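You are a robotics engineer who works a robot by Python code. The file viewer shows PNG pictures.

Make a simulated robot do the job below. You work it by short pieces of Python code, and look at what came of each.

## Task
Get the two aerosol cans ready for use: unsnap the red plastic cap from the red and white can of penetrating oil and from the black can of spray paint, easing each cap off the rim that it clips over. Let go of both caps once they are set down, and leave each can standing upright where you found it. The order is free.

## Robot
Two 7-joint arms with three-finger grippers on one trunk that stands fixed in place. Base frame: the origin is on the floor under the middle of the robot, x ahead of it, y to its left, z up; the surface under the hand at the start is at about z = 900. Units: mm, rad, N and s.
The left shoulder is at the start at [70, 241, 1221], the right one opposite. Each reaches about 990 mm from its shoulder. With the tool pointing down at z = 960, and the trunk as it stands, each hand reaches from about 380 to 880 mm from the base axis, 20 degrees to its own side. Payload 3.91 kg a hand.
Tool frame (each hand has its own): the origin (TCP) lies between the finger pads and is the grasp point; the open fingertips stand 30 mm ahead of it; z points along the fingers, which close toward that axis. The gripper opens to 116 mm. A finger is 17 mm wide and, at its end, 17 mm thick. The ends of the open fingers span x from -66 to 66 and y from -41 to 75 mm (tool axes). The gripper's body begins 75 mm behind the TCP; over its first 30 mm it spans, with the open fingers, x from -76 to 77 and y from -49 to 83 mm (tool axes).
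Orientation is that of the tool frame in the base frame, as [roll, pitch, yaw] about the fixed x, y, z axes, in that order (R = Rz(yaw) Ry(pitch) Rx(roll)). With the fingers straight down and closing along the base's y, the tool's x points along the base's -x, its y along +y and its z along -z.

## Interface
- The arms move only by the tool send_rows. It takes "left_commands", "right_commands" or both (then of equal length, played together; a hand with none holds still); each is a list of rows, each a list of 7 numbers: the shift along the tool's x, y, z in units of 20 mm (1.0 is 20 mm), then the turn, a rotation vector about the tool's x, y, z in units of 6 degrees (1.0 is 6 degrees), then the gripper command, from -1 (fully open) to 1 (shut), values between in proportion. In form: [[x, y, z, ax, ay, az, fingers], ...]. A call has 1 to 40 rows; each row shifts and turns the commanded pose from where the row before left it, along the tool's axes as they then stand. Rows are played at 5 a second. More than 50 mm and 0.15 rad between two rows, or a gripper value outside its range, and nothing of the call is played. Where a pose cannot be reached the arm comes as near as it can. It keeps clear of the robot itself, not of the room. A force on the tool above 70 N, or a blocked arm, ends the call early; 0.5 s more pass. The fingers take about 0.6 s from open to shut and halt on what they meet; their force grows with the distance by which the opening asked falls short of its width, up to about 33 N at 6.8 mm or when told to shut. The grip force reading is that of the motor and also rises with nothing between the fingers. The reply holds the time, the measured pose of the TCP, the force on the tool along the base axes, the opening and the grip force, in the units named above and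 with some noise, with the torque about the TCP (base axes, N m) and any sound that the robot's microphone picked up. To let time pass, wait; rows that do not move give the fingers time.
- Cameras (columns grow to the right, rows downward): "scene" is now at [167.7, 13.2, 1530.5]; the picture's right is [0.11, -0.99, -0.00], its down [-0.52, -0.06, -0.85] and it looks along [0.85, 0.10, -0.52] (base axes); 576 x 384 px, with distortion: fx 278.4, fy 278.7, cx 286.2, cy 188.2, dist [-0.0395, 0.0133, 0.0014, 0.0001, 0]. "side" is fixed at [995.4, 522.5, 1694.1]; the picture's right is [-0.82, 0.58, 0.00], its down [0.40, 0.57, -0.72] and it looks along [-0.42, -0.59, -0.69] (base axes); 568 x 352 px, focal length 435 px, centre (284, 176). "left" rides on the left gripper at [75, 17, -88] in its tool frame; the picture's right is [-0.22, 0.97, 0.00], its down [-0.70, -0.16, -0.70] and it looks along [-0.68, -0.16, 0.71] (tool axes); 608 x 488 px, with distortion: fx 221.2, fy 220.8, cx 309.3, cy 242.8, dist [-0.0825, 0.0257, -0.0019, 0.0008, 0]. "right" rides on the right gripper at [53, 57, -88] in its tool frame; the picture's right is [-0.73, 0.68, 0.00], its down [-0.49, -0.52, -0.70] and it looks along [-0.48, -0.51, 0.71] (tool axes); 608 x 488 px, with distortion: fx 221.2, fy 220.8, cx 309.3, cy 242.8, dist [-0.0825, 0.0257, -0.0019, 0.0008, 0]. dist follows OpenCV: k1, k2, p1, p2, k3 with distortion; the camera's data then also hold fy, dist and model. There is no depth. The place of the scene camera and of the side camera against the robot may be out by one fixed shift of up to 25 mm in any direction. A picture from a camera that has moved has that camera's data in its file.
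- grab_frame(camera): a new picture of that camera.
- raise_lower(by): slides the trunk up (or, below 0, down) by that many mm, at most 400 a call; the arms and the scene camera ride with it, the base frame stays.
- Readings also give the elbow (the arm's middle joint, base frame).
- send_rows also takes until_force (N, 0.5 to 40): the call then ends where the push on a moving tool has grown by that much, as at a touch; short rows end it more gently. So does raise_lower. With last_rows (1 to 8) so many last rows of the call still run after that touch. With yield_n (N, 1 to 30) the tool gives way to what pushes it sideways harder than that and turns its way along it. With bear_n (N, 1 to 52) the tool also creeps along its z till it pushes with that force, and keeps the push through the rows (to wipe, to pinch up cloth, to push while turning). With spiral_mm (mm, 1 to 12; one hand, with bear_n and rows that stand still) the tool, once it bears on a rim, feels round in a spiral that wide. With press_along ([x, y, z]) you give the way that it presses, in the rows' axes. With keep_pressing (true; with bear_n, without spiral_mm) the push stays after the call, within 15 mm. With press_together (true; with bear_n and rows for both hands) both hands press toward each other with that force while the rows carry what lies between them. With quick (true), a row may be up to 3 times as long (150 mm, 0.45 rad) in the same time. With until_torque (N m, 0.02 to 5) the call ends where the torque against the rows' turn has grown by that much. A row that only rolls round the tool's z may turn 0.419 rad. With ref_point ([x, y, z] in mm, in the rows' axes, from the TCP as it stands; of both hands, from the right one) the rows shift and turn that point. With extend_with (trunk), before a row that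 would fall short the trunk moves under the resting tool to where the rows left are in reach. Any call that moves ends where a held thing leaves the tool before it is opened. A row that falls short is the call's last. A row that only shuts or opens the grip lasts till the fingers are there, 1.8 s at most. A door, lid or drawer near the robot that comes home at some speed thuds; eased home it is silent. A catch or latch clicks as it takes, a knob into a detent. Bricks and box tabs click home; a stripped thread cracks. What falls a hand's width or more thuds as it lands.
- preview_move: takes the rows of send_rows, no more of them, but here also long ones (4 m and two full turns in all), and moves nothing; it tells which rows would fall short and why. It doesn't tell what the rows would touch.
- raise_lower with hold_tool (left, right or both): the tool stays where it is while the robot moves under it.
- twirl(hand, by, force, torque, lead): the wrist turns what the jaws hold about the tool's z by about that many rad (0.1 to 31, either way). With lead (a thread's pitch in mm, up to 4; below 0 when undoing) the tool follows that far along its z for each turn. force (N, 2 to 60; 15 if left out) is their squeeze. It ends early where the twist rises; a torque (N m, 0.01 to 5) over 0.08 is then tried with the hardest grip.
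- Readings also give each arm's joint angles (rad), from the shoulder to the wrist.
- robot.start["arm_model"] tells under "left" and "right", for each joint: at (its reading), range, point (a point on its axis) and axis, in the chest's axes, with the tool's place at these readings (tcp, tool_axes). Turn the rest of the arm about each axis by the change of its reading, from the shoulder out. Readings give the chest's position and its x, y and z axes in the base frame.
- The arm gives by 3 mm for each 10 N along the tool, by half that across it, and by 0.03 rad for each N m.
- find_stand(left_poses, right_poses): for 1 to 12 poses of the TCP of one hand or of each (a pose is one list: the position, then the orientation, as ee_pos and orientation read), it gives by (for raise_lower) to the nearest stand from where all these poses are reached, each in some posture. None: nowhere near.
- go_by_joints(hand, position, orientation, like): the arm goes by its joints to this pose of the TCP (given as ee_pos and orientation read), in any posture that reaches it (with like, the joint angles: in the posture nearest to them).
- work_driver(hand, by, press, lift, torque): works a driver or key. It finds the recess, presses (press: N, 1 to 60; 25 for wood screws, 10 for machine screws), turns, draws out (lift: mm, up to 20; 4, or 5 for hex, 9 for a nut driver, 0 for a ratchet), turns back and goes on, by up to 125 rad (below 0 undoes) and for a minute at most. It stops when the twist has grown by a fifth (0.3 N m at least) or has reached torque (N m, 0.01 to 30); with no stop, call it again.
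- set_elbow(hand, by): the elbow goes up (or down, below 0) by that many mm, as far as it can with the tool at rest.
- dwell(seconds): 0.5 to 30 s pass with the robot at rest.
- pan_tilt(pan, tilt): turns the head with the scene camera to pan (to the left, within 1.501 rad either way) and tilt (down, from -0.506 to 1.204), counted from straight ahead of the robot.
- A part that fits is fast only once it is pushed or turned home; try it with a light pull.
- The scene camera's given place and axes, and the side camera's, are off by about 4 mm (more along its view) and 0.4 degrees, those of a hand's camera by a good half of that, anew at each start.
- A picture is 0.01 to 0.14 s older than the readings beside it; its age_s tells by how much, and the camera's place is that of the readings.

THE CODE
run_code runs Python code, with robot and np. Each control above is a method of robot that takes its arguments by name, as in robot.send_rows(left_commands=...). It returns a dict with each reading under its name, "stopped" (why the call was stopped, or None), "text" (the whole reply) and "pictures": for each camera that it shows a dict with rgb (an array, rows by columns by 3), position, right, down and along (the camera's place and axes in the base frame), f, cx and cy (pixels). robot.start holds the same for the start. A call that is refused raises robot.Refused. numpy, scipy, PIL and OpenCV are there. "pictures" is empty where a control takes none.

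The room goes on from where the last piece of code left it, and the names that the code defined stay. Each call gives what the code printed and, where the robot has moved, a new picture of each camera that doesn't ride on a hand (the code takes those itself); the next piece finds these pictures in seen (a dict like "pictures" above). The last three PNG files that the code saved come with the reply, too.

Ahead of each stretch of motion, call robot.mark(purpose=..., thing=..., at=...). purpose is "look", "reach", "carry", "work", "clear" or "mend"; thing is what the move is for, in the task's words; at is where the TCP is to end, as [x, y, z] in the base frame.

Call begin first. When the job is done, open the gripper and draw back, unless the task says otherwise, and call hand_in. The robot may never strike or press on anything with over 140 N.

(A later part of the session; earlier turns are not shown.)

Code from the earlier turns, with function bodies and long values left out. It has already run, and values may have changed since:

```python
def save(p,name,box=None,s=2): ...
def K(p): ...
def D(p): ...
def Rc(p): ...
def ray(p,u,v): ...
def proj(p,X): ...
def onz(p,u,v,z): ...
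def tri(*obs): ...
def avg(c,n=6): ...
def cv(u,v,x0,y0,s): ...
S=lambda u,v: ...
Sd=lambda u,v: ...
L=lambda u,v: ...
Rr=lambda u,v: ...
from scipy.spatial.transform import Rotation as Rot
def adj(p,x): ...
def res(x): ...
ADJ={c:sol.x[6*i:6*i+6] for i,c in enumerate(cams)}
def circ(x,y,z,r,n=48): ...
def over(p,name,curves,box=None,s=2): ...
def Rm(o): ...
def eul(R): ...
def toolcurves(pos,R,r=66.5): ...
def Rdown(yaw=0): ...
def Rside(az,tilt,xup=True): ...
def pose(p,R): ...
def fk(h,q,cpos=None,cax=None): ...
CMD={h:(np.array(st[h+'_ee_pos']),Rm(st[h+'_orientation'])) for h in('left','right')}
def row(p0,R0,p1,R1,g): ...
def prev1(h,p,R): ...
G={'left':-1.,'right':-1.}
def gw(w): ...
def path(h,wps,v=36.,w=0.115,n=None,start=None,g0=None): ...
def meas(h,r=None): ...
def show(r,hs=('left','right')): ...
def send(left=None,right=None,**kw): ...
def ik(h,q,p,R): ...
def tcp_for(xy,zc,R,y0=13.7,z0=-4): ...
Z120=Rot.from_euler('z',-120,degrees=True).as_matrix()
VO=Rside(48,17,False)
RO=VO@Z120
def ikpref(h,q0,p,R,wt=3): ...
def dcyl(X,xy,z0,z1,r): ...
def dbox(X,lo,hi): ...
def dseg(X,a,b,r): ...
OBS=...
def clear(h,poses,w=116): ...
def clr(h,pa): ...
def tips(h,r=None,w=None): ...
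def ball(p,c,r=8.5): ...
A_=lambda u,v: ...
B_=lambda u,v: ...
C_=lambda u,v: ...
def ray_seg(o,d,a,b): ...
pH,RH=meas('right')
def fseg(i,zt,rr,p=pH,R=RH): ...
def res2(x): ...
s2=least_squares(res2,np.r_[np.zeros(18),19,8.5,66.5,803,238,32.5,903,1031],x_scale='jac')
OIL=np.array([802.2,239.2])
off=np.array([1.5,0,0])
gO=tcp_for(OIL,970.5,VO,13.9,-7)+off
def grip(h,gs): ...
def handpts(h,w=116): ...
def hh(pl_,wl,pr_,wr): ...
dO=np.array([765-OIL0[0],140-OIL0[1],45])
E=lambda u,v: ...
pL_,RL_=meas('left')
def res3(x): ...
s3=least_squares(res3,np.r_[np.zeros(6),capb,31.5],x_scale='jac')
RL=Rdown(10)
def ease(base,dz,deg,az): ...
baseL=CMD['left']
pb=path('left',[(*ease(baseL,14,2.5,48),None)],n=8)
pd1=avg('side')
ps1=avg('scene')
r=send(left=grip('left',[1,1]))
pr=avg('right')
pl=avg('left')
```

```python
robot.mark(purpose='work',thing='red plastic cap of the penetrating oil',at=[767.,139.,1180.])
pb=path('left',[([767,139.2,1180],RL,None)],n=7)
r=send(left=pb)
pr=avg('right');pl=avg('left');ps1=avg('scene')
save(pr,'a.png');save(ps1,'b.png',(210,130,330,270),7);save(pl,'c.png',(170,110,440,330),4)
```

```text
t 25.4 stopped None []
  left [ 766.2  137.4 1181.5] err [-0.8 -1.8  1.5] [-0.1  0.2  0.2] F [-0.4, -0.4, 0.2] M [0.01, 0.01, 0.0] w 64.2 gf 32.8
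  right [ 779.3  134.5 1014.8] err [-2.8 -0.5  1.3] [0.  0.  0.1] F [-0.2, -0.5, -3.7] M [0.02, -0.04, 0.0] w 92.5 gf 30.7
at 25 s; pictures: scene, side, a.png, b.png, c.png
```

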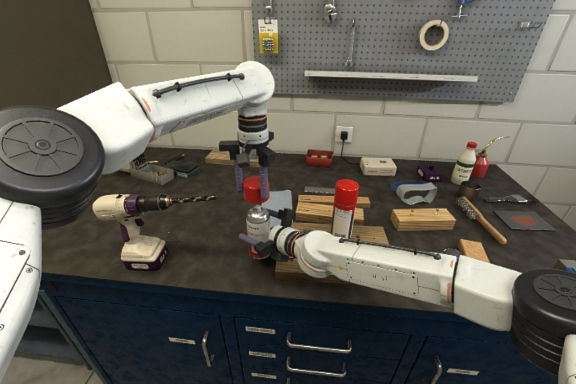

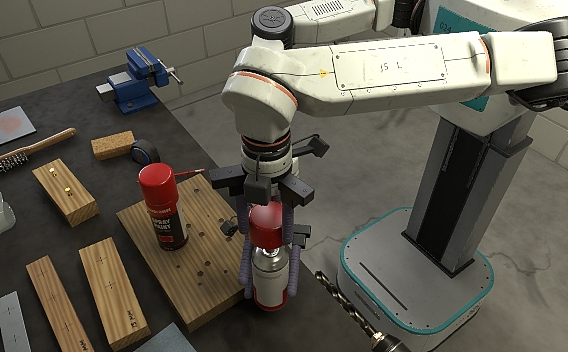

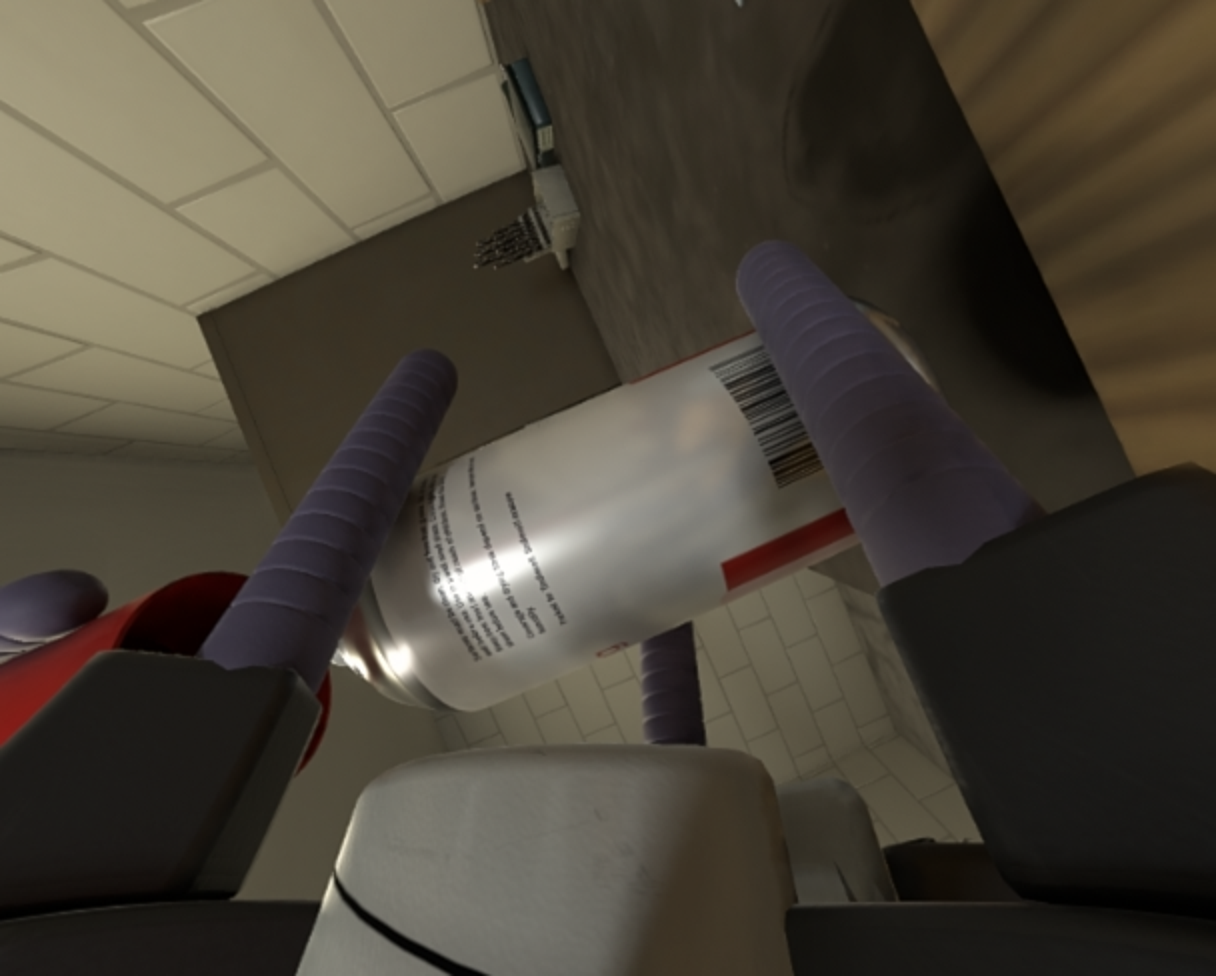

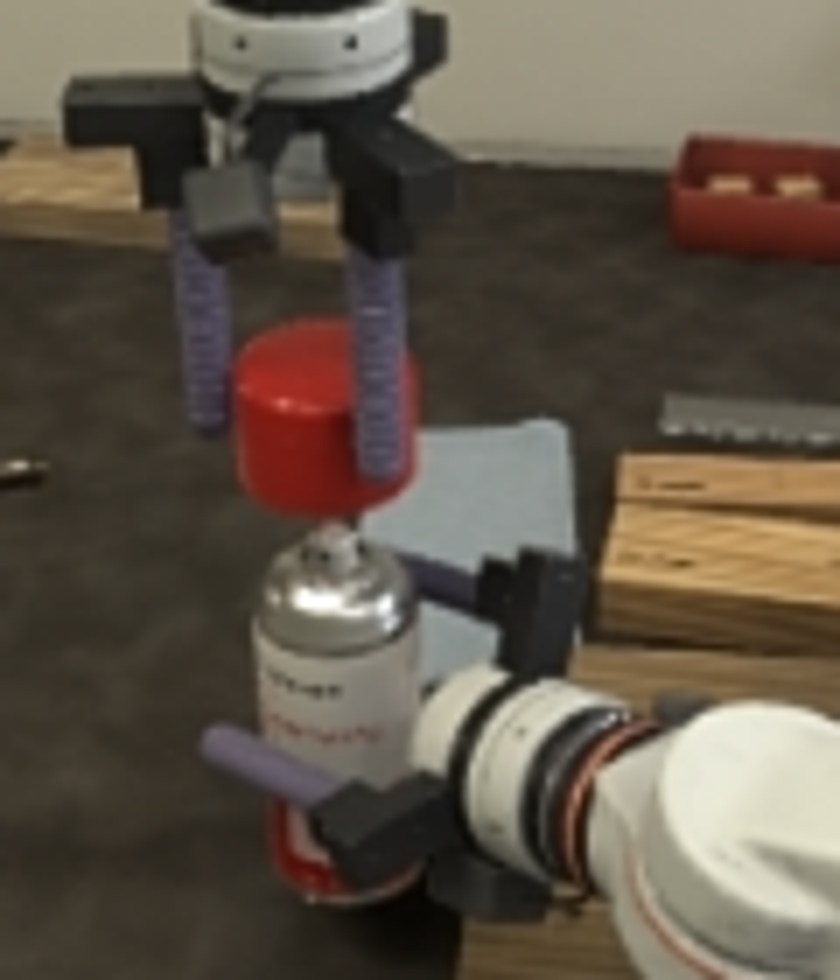

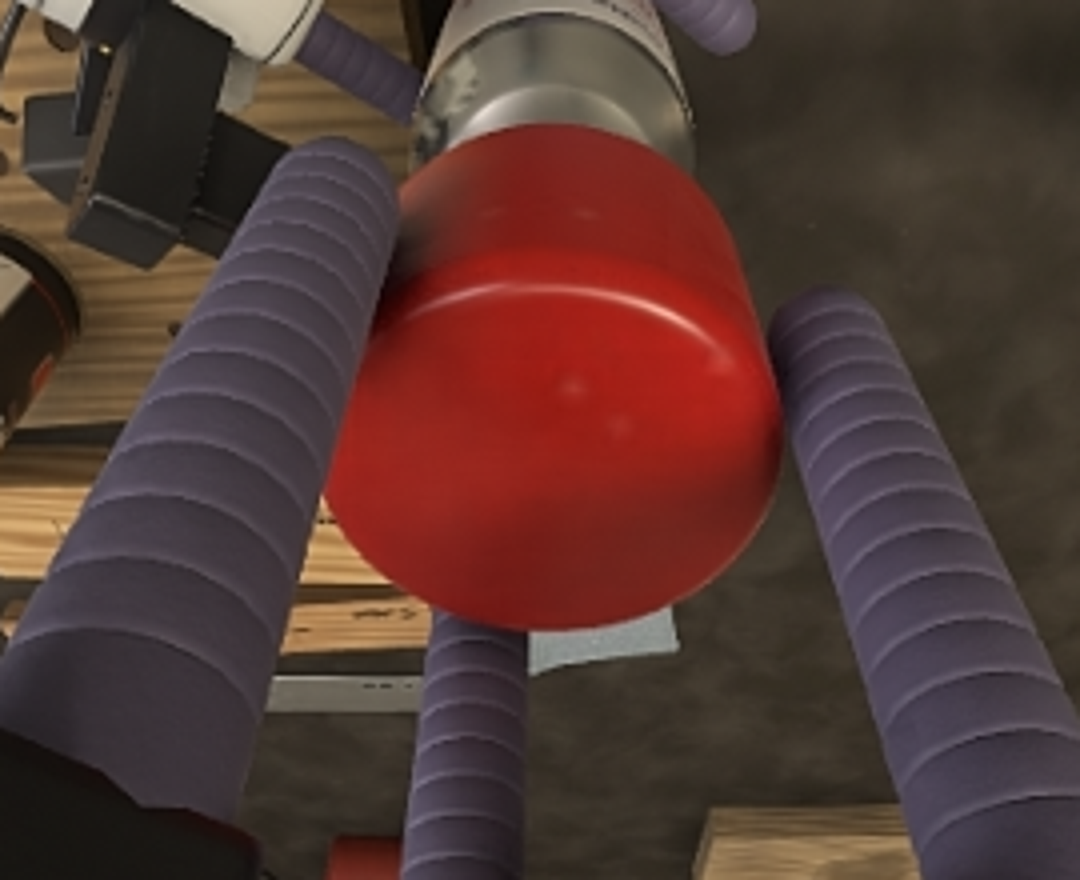

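```python
robot.mark(purpose='carry',thing='red and white can of penetrating oil',at=[float(a) for a in gO])
G['right']=1.
pa=path('right',[(gO+[dO[0]*.4,dO[1]*.4,36],None,None),(gO+[-1,-2,14],None,None),(gO+[0,0,2.5],None,None)],v=20)
rows=pa[0]+[row(gO+[0,0,2.5],RO,gO+[0,0,0.8],RO,1),row(gO+[0,0,0.8],RO,gO+[0,0,-0.3],RO,1)]
pa=(rows,pa[1]+[(gO+[0,0,-0.3],RO)])
print(min(hh(CMD['left'],64,x,92.5) for x in pa[1]),clear('right',pa[1],92.5),robot.preview_move(right_commands=rows)['text'])
r=send(right=pa)
pr=avg('right');pl=avg('left');save(pr,'a.png');save(pl,'b.png')
```

```text
47.1 {'oil': -14.2, 'paint': 76.7, 'bench': 7.8, 'board': 14.3, 'bit': 98.1, 'drill': 105.6} every row is in reach
t 27.8 stopped None []
  left [ 766.2  138.8 1180.8] err [-0.8 -0.4  0.8] [-0.1  0.3  0.1] F [0.7, -0.7, -0.8] M [0.0, 0.02, 0.01] w 64.2 gf 32.9
  right [817.2 234.9 969.4] err [-1.3  0.   1.2] [-0.  -0.1  0.1] F [-0.1, -0.2, -2.5] M [-0.02, -0.06, 0.0] w 92.5 gf 30.8
at 28 s; pictures: scene, side, a.png, b.png
```

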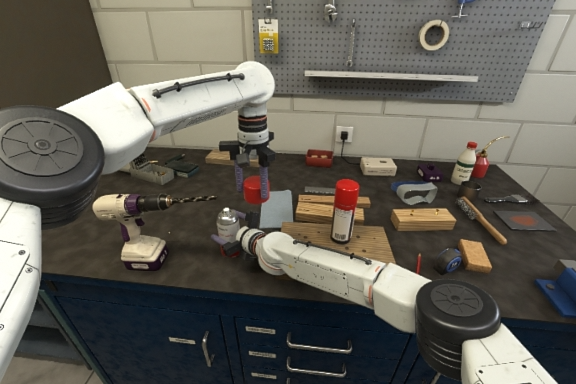

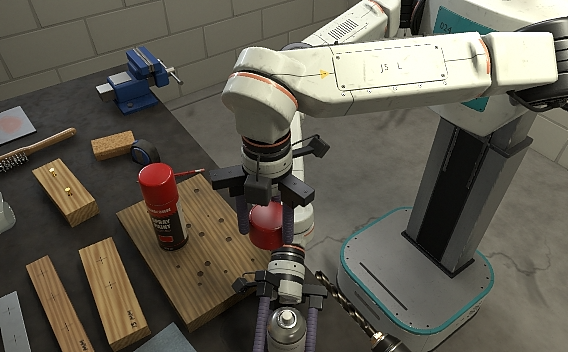

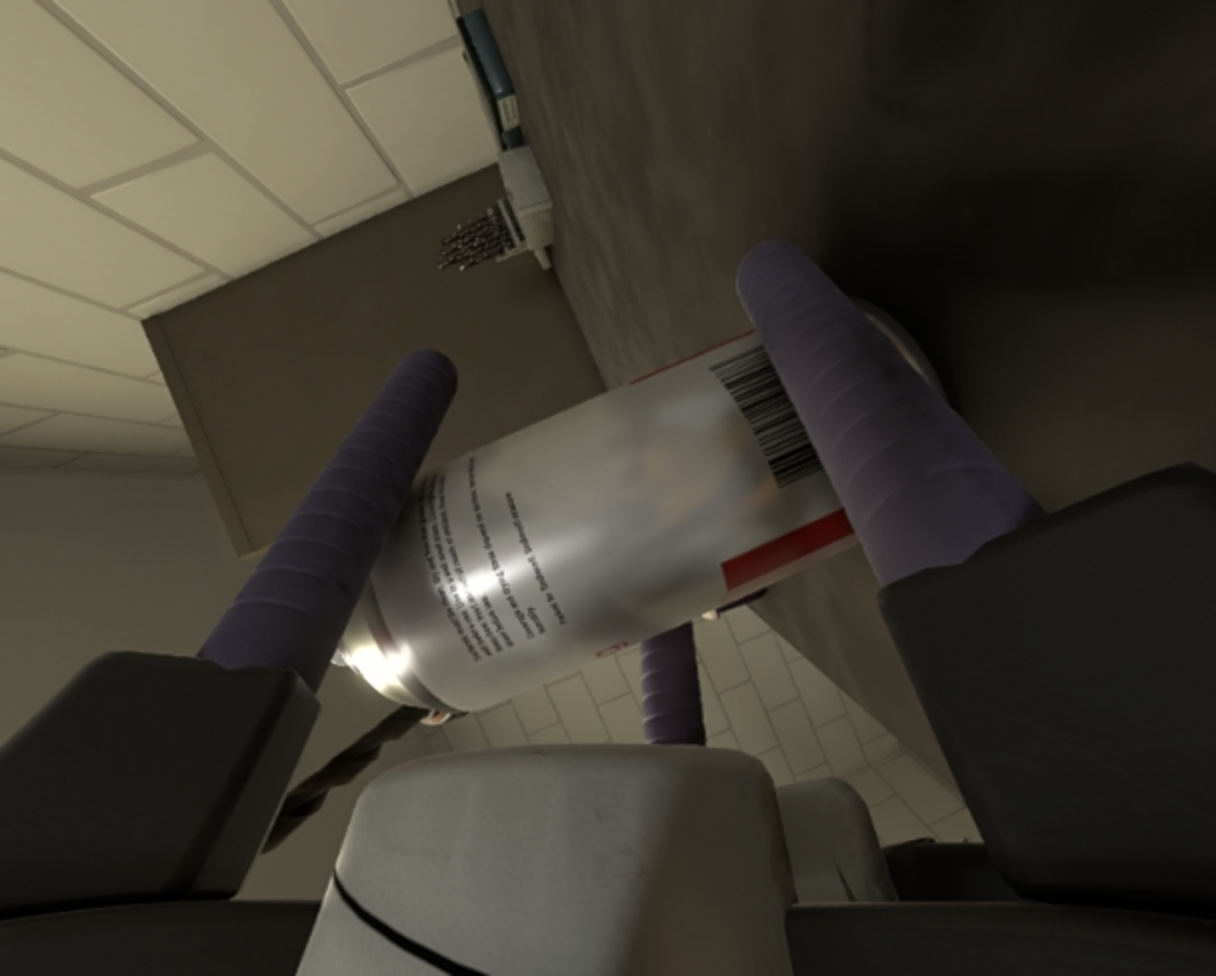

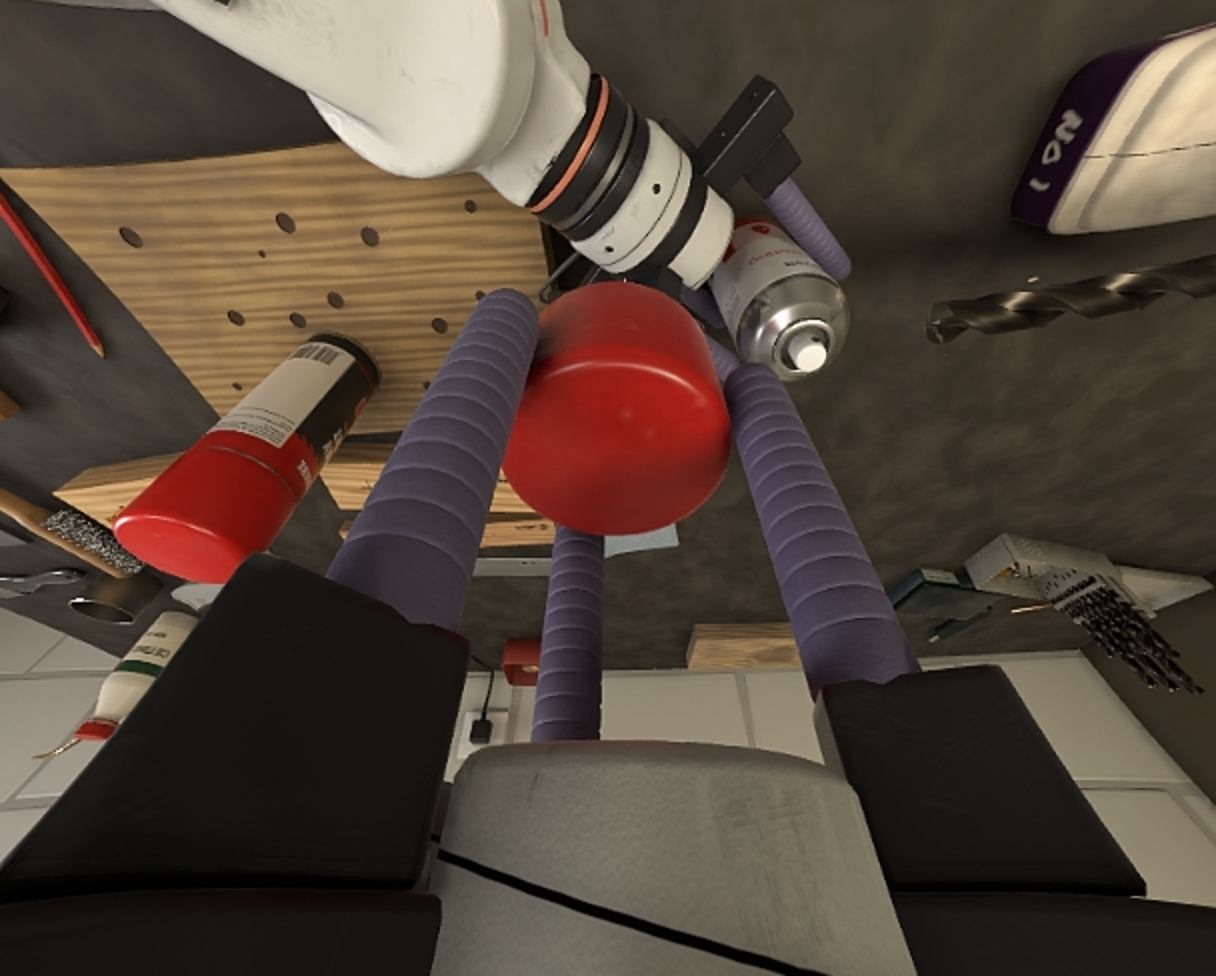

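```python
# left camera correction, kept in the tool frame
dLp=RL_.T@s3.x[:3];dLr=RL_.T@s3.x[3:6]
dRp=RH.T@s2.x[:3];dRr=RH.T@s2.x[3:6]
def fixL(p): R=meas('left')[1];return adj(p,np.r_[R@dLp,R@dLr])
def fixR(p): R=meas('right')[1];return adj(p,np.r_[R@dRp,R@dRr])
PAINT=np.array([858.5,-98.]);ZB=936.
over(fixL(pl),'a.png',[circ(*PAINT,z,32.3) for z in(1133,1084,ZB)],(30,140,230,310),6)
VP=Rside(25,17,False);RP=VP@Z120
preP=tcp_for(PAINT,1030,VP,16,92)+off;gP=tcp_for(PAINT,1012,VP,13.9,-7)+off
low=gO+[0,0,-0.9]
rel=[row(CMD['right'][0],RO,low,RO,1),[0,0,0,0,0,0,gw(101)]]
out=tcp_for(OIL,990,VO,16,80)+off
p1=path('right',[(tcp_for(OIL,978,VO,14.8,4)+off,None,gw(104)),(tcp_for(OIL,984,VO,16,35)+off,None,-1),(out,None,-1)],v=22,start=(low,RO),g0=gw(101))
pc=(rel+p1[0],[(low,RO)]*2+p1[1])
p2=path('right',[([738,115,1035],Rside(45,17,False)@Z120,None),([730,-20,1050],Rside(34,17,False)@Z120,None),([752,-130,1057],RP,None),(preP,RP,None)],start=(out,RO),g0=-1)
capL=lambda X:dcyl(X,CMD['left'][0][:2],1137,1185,33)
OBS['heldcap']=capL
print(preP,gP,len(pc[0]),len(p2[0]),clr('right',pc),clr('right',p2),min(hh(CMD['left'],64,x,116) for x in pc[1]+p2[1]))
print(robot.preview_move(right_commands=pc[0]+p2[0]+[row(preP,RP,gP,RP,-1),row(gP,RP,gP+[-116,98,15],RP,-1)])['text'])
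```

```text
[ 787.025 -149.683 1056.898] [ 871.941 -107.769 1009.953] 9 12 {'oil': -34.7, 'paint': 114.6, 'bench': 3.6, 'board': 9.6, 'bit': 102.1, 'drill': 102.7, 'heldcap': 23.7} {'oil': 30.5, 'paint': 29.9, 'bench': 47.2, 'board': 28.1, 'bit': 106.1, 'drill': 153.0, 'heldcap': 24.7} 36.0
every row is in reach
at 28 s; pictures: scene, side, a.png
```

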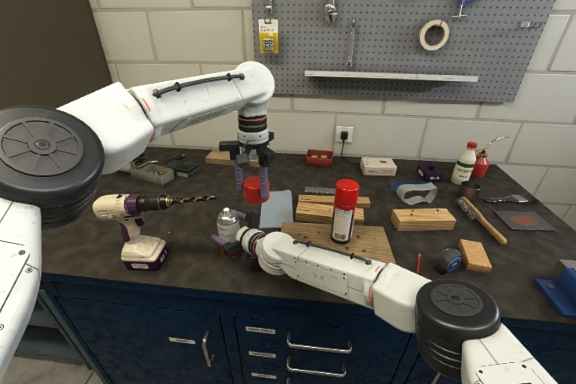

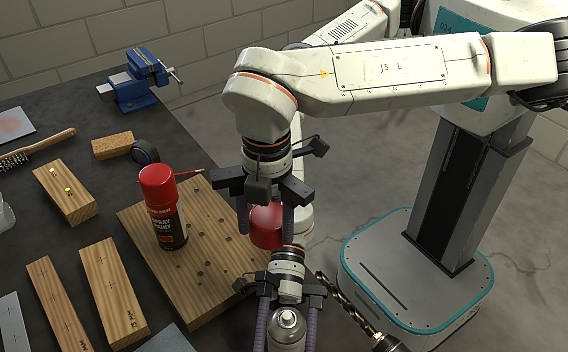

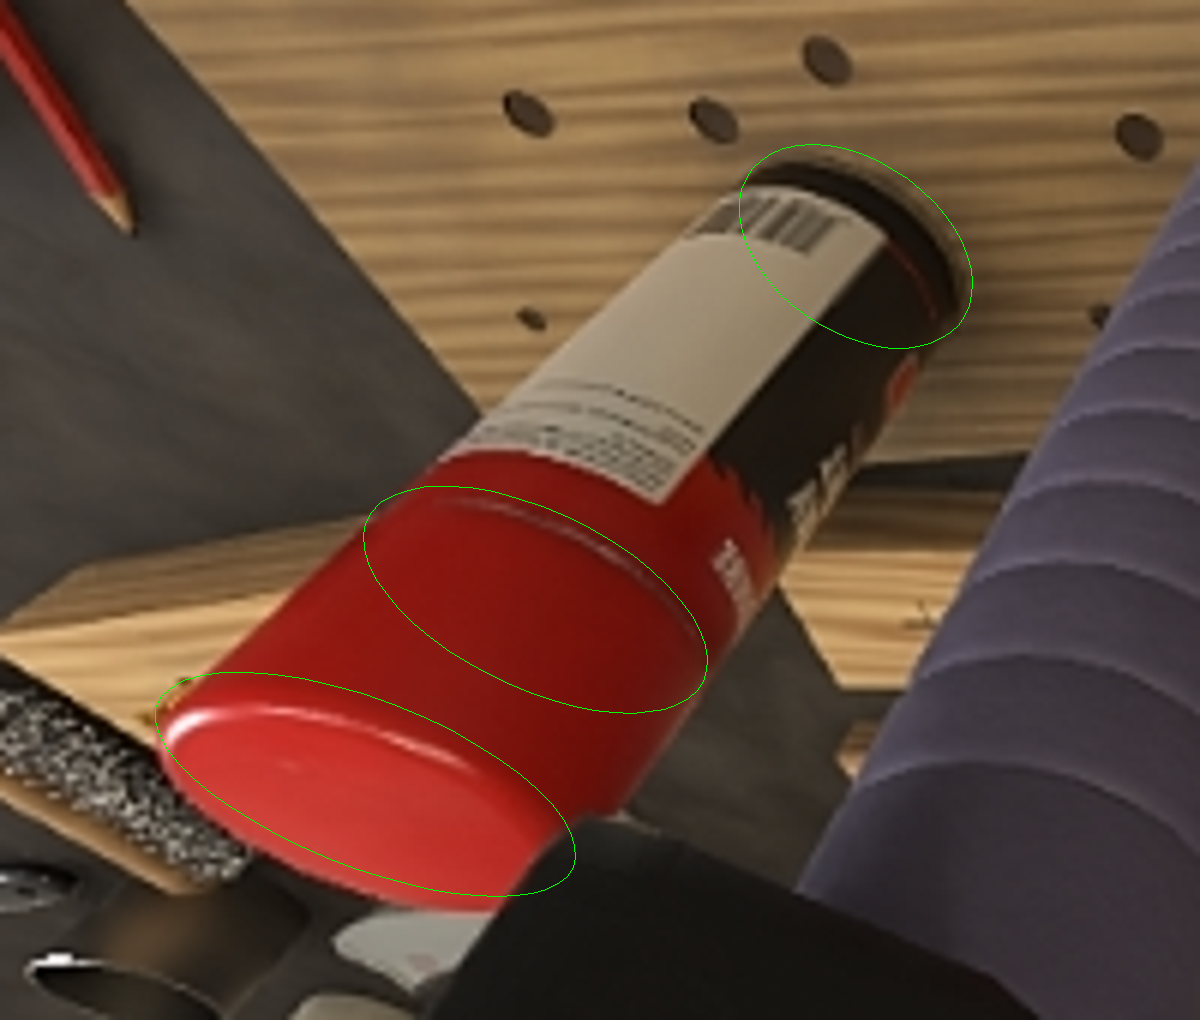

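```python
out=tcp_for(OIL,996,VO,16,80)+off
p1=path('right',[(tcp_for(OIL,979,VO,14.6,4)+off,None,gw(104)),(tcp_for(OIL,988,VO,15.5,35)+off,None,-1),(out,None,-1)],v=22,start=(low,RO),g0=gw(101))
pc=(rel+p1[0],[(low,RO)]*2+p1[1])
p2=path('right',[([738,115,1037],Rside(45,17,False)@Z120,None),([730,-20,1050],Rside(34,17,False)@Z120,None),([752,-130,1057],RP,None),(preP,RP,None)],start=(out,RO),g0=-1)
print(clr('right',p1),clr('right',p2),np.abs(np.array(p2[0])).max(0))
robot.mark(purpose='clear',thing='red and white can of penetrating oil',at=[float(a) for a in out])
r=send(right=pc)
if not r['stopped'] and r['right_gripper_width']>110:
    robot.mark(purpose='reach',thing='black can of spray paint',at=[float(a) for a in preP])
    r=send(right=p2);print(r['right_joint angles'])
pr=avg('right');pl=avg('left');pd1=avg('side')
cs=[circ(*PAINT,z,32.3) for z in(1136,1087,ZB)]
over(fixR(pr),'a.png',cs,(130,50,470,320),5);save(pl,'b.png')
```

```text
{'oil': 3.0, 'paint': 114.6, 'bench': 7.8, 'board': 12.4, 'bit': 100.0, 'drill': 105.0, 'heldcap': 18.2} {'oil': 30.7, 'paint': 29.9, 'bench': 52.5, 'board': 32.2, 'bit': 103.2, 'drill': 150.2, 'heldcap': 19.5} [1.505 0.956 1.511 0.228 0.394 0.139 1.   ]
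t 30.5 stopped None []
  left [ 765.9  138.4 1181.3] err [-1.1 -0.8  1.3] [0.  0.3 0.1] F [0.7, -0.2, 0.2] M [0.0, -0.01, -0.02] w 64.2 gf 32.7
  right [ 762.3  169.6 1020.8] err [-2.1 -2.   1.4] [-0.2  0.   0. ] F [0.1, -0.4, -0.2] M [-0.01, 0.0, 0.0] w 116.1 gf 0.0
t 33.9 stopped None []
  left [ 765.   136.7 1181.1] err [-2.  -2.5  1.1] [0.1 0.2 0.2] F [-0.4, -0.2, 0.5] M [-0.02, 0.03, 0.0] w 64.2 gf 33.6
  right [ 785.8 -150.  1058.1] err [-1.2 -0.3  1.2] [ 0.4 -0.  -0.1] F [0.3, 0.3, 0.1] M [-0.02, 0.01, 0.01] w 116.1 gf 0.0
[1.649, 0.902, 1.244, 1.801, -0.035, 0.508, 2.512]
at 34 s; pictures: scene, side, a.png, b.png
```

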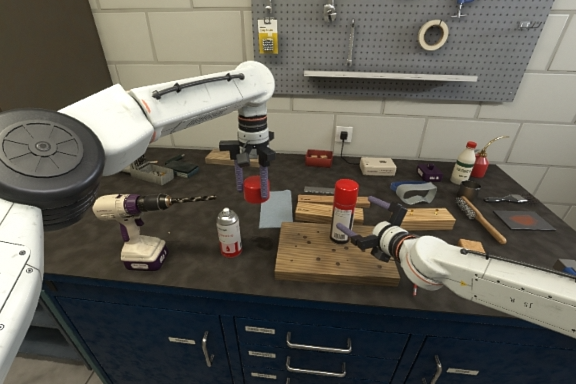

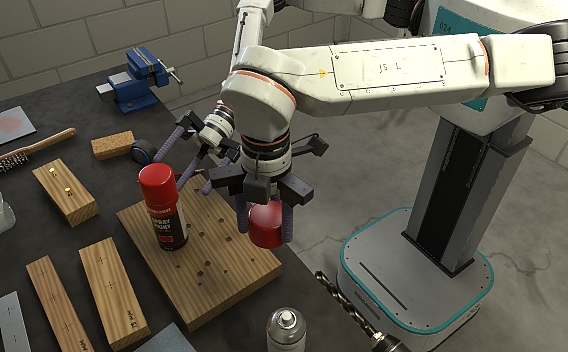

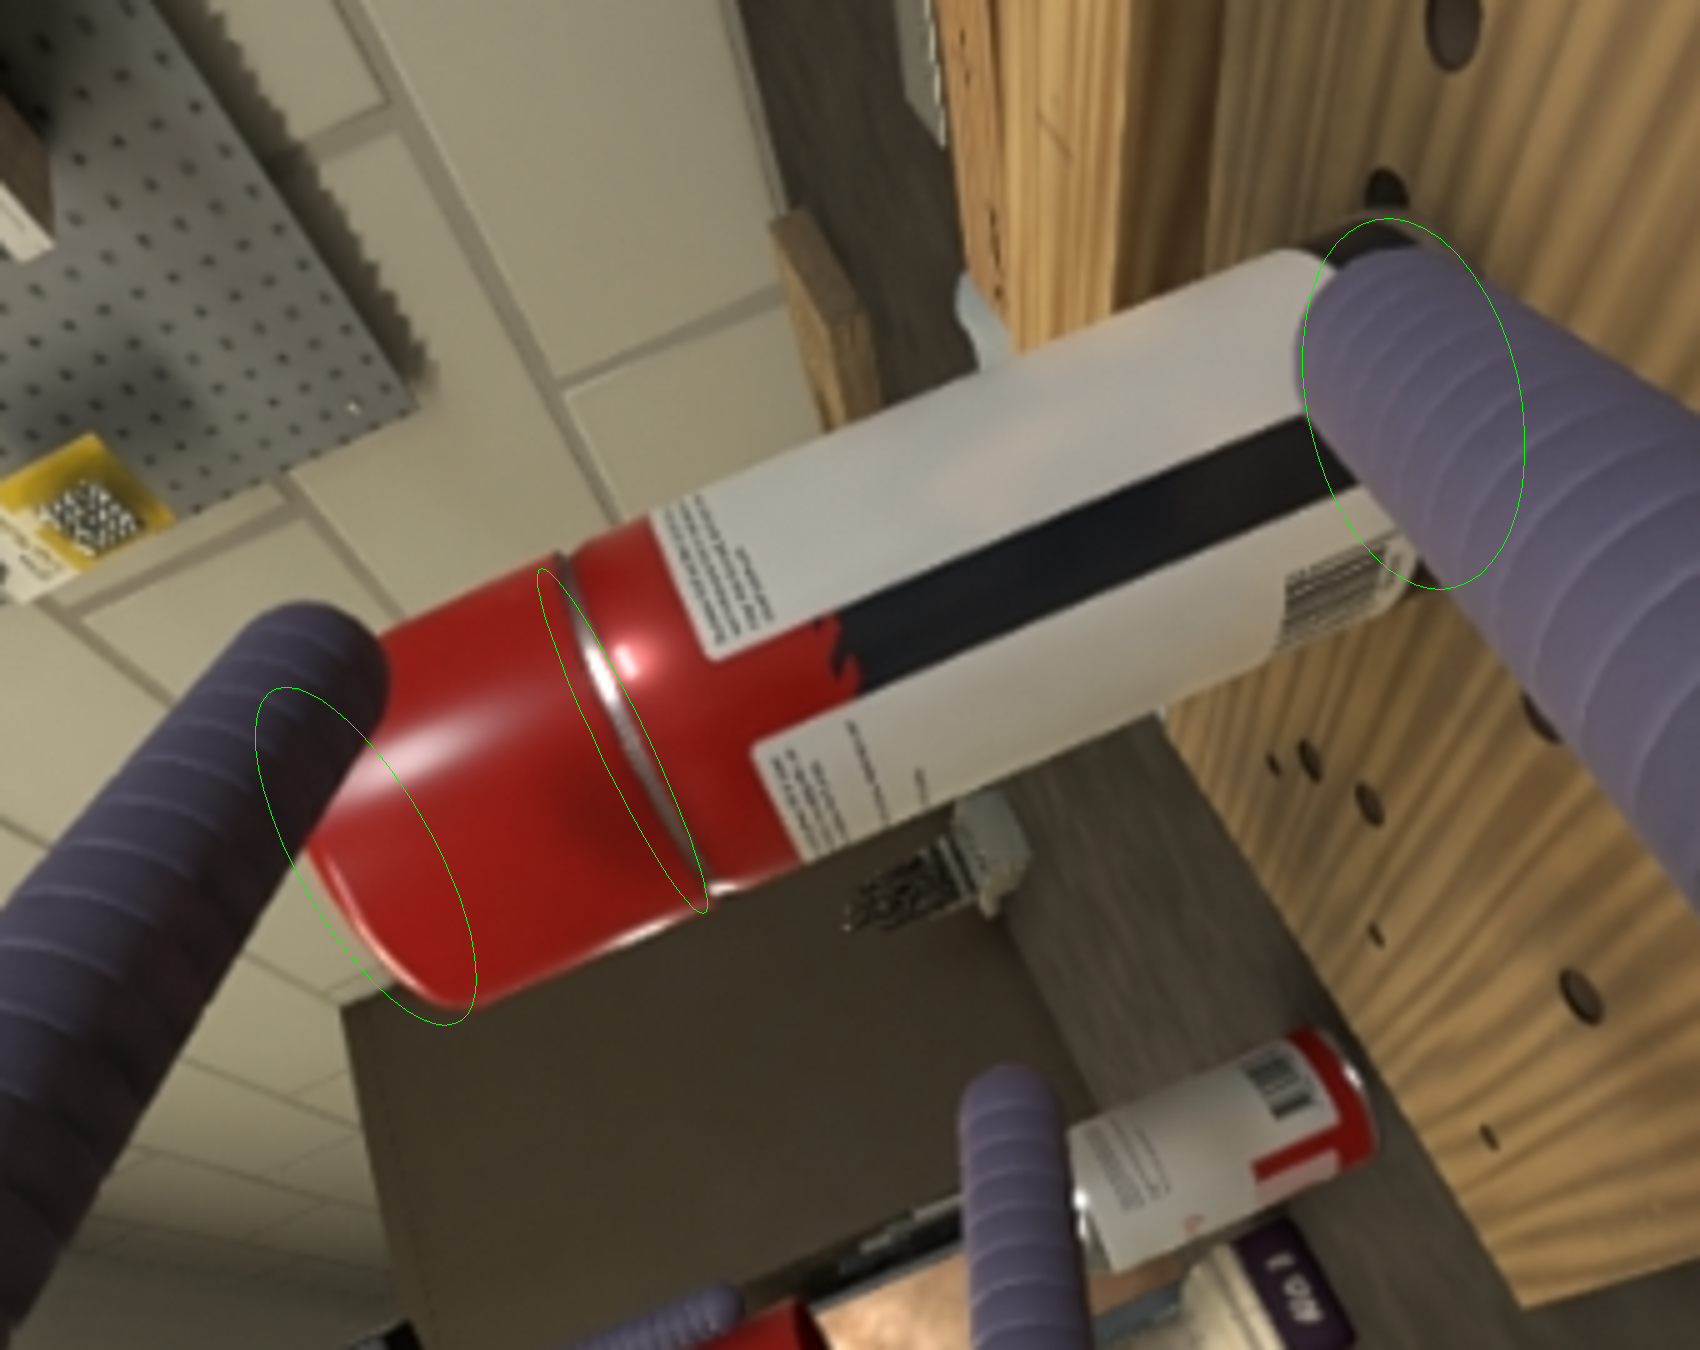

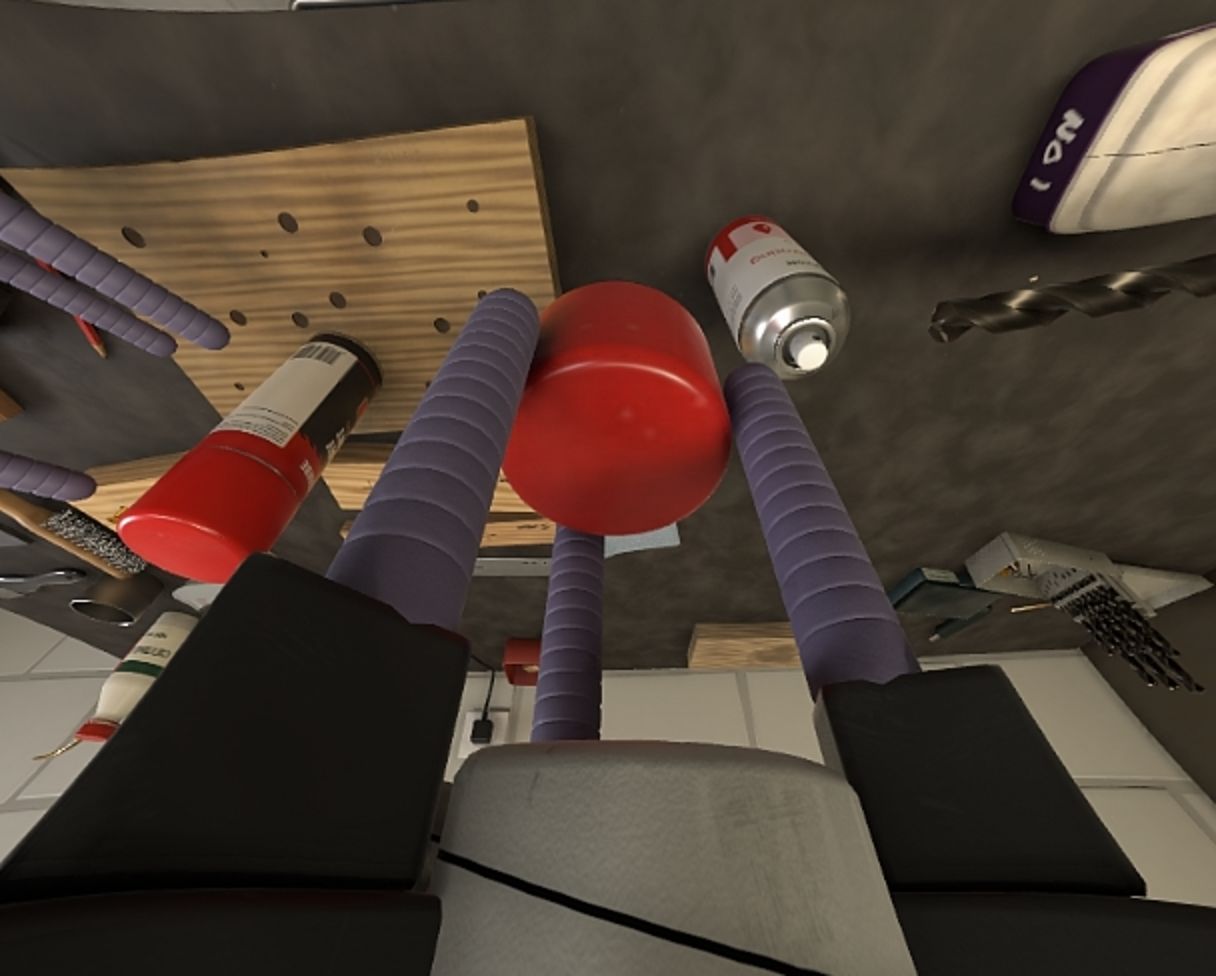

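```python
del OBS['heldcap']
CO=np.array([744.,139.])
pb=path('left',[([750,138,1095],None,None),([*CO,1010],None,None),([*CO,953],None,None)])
print(len(pb[0]),clr('left',pb),clear('left',[(np.r_[CO,941],RL)],80),robot.preview_move(left_commands=pb[0]+[[0,0,1,0,0,0,1]])['text'])
def down(h,n,step,g):
    p,R=CMD[h];ps=[(p+[0,0,-step*(i+1)],R) for i in range(n)]
    return [row(p,R,p+[0,0,-step],R,g)]*n,ps
robot.mark(purpose='carry',thing='red plastic cap of the penetrating oil',at=[744.,139.,943.])
r=send(left=pb);print(r['left_elbow'])
if not r['stopped'] and r['left_grip_force']>20:
    r=send(left=down('left',8,2.2,1.),until_force=2.5)
pl=avg('left');pr=avg('right');save(pl,'a.png');save(pr,'b.png')
```

```text
9 {'oil': 27.0, 'paint': 167.5, 'bench': 23.8, 'board': 33.8, 'bit': 12.3, 'drill': 123.3} {'oil': 27.0, 'paint': 165.4, 'bench': 11.8, 'board': 8.1, 'bit': 35.2, 'drill': 143.1} every row is in reach
t 36.8 stopped None []
  left [741.6 136.8 953.6] err [-2.4 -2.2  0.6] [0.1 0.2 0.2] F [-0.1, 0.6, 0.2] M [-0.01, 0.01, 0.0] w 64.2 gf 32.7
  right [ 785.6 -150.  1058.1] err [-1.4 -0.3  1.2] [ 0.3 -0.1 -0.1] F [1.2, 0.0, 0.2] M [0.03, -0.03, 0.0] w 116.1 gf 0.1
[418.9, 322.0, 1324.5]
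t 38.4 stopped stopped in row 6 (left hand): the force on the tool changed by as much as was asked; the commanded pose now lies on the row's line, as far along as the tool got []
  left [742.  138.5 946.9] err [0. 0. 0.] [0. 0. 0.] F [-0.7, -0.3, 0.6] M [-0.02, 0.03, -0.02] w 64.2 gf 33.3
  right [ 785.6 -150.1 1058.1] err [-1.4 -0.4  1.2] [ 0.4 -0.  -0.1] F [0.5, -1.0, -0.2] M [0.0, -0.03, 0.0] w 116.1 gf 0.1
at 38 s; pictures: scene, side, a.png, b.png
```

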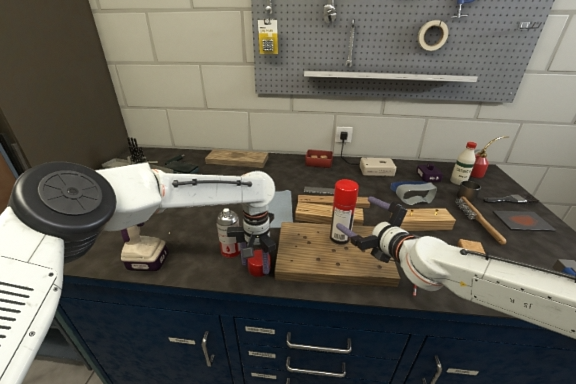

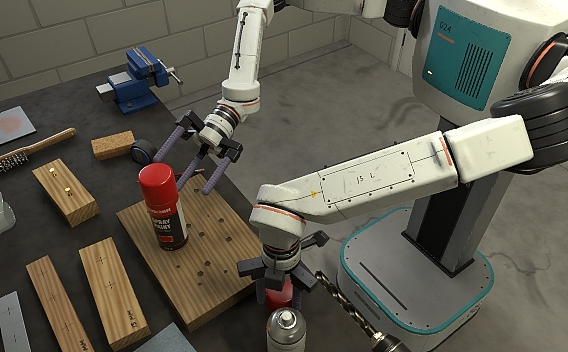

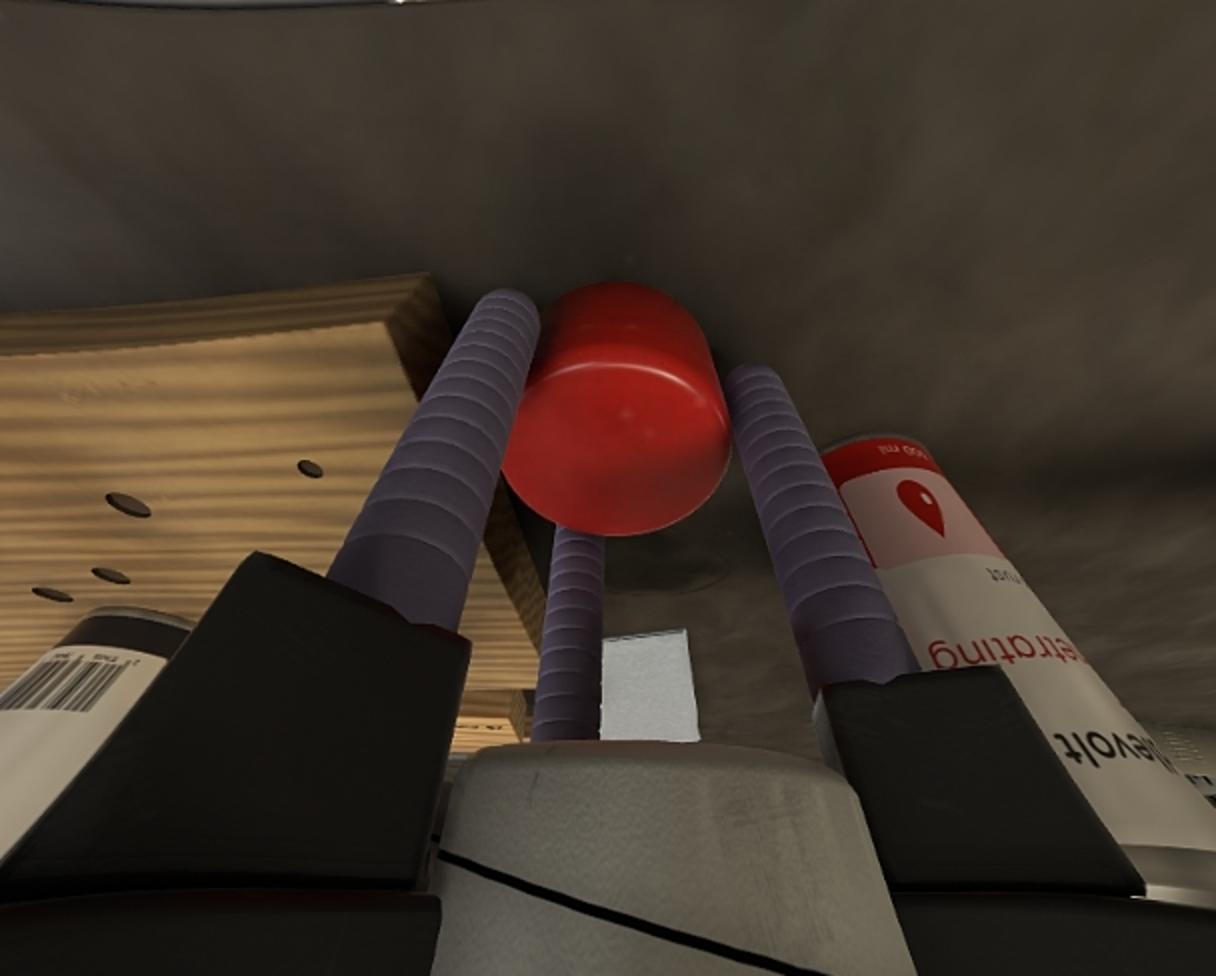

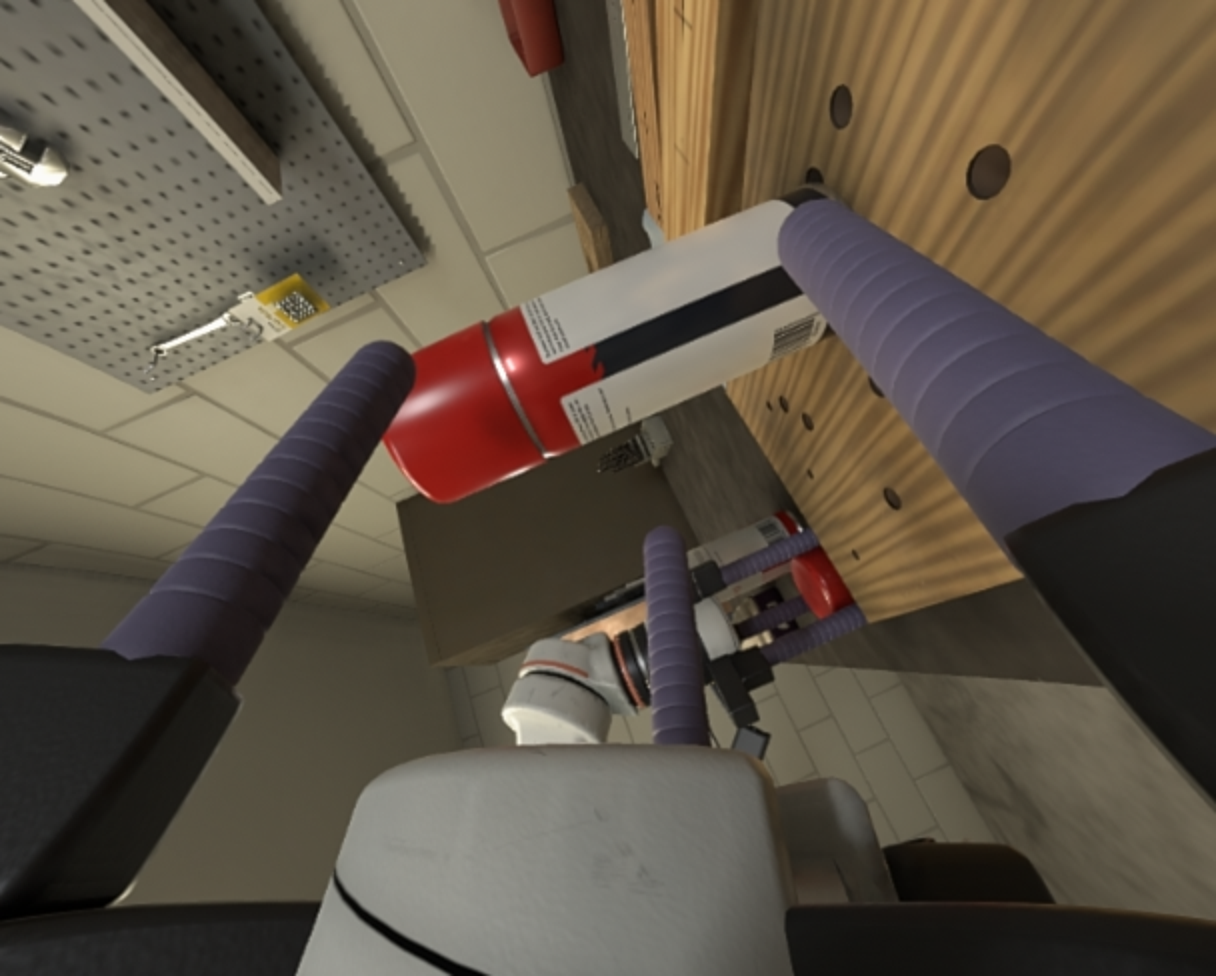

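```python
CMD['left']=(np.array([744.,139.,946.3]),RL)
HP=np.array([742.,0.]);RL2=Rdown(-10)
p1=path('left',[([744,139,985],RL,gw(78)),([742,105,1085],Rdown(6),gw(86)),([741,45,1175],Rdown(-4),gw(92)),([*HP,1203],RL2,gw(92))],g0=gw(76))
pb=([[0,0,0,0,0,0,gw(76)]]+p1[0],[CMD['left']]+p1[1])
print(len(pb[0]),clr('left',pb),min(hh(x,92,CMD['right'],116) for x in pb[1]));t=robot.preview_move(left_commands=pb[0])['text'];print(t)
if t.startswith('every'):
    robot.mark(purpose='clear',thing='red plastic cap of the penetrating oil',at=[742.,0.,1203.])
    r=send(left=pb);print(r['left_joint angles'])
pr=avg('right');pl=avg('left');pd1=avg('side')
over(fixR(pr),'a.png',cs,(130,50,470,320),5)
T=[fseg(i,18.5,66.3,*meas('right'))[0] for i in range(3)]
q=fixL(pl);over(q,'b.png',cs+[ball(q,t) for t in T],None,2.5)
q=adj(adj(pd1,ADJ['side']),s2.x[6:12]);over(q,'c.png',cs+[ball(q,t) for t in T],(110,90,270,270),6)
```

```text
12 {'oil': 27.0, 'paint': 72.9, 'bench': 17.1, 'board': 9.3, 'bit': 25.4, 'drill': 127.4} 117.5
every row is in reach
t 42.1 stopped None []
  left [ 738.9   -0.5 1202. ] err [-3.1 -0.5 -1. ] [ 0.  -0.   0.3] F [0.3, 0.0, 0.3] M [0.01, 0.0, -0.01] w 90.9 gf 0.1
  right [ 785.6 -150.3 1058.1] err [-1.4 -0.6  1.2] [ 0.4 -0.  -0.1] F [0.0, -0.2, 0.0] M [0.01, -0.01, -0.02] w 116.1 gf 0.0
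[2.094, -0.03, 0.972, 0.719, -0.143, -1.972, 1.082]
at 42 s; pictures: scene, side, a.png, b.png, c.png
```

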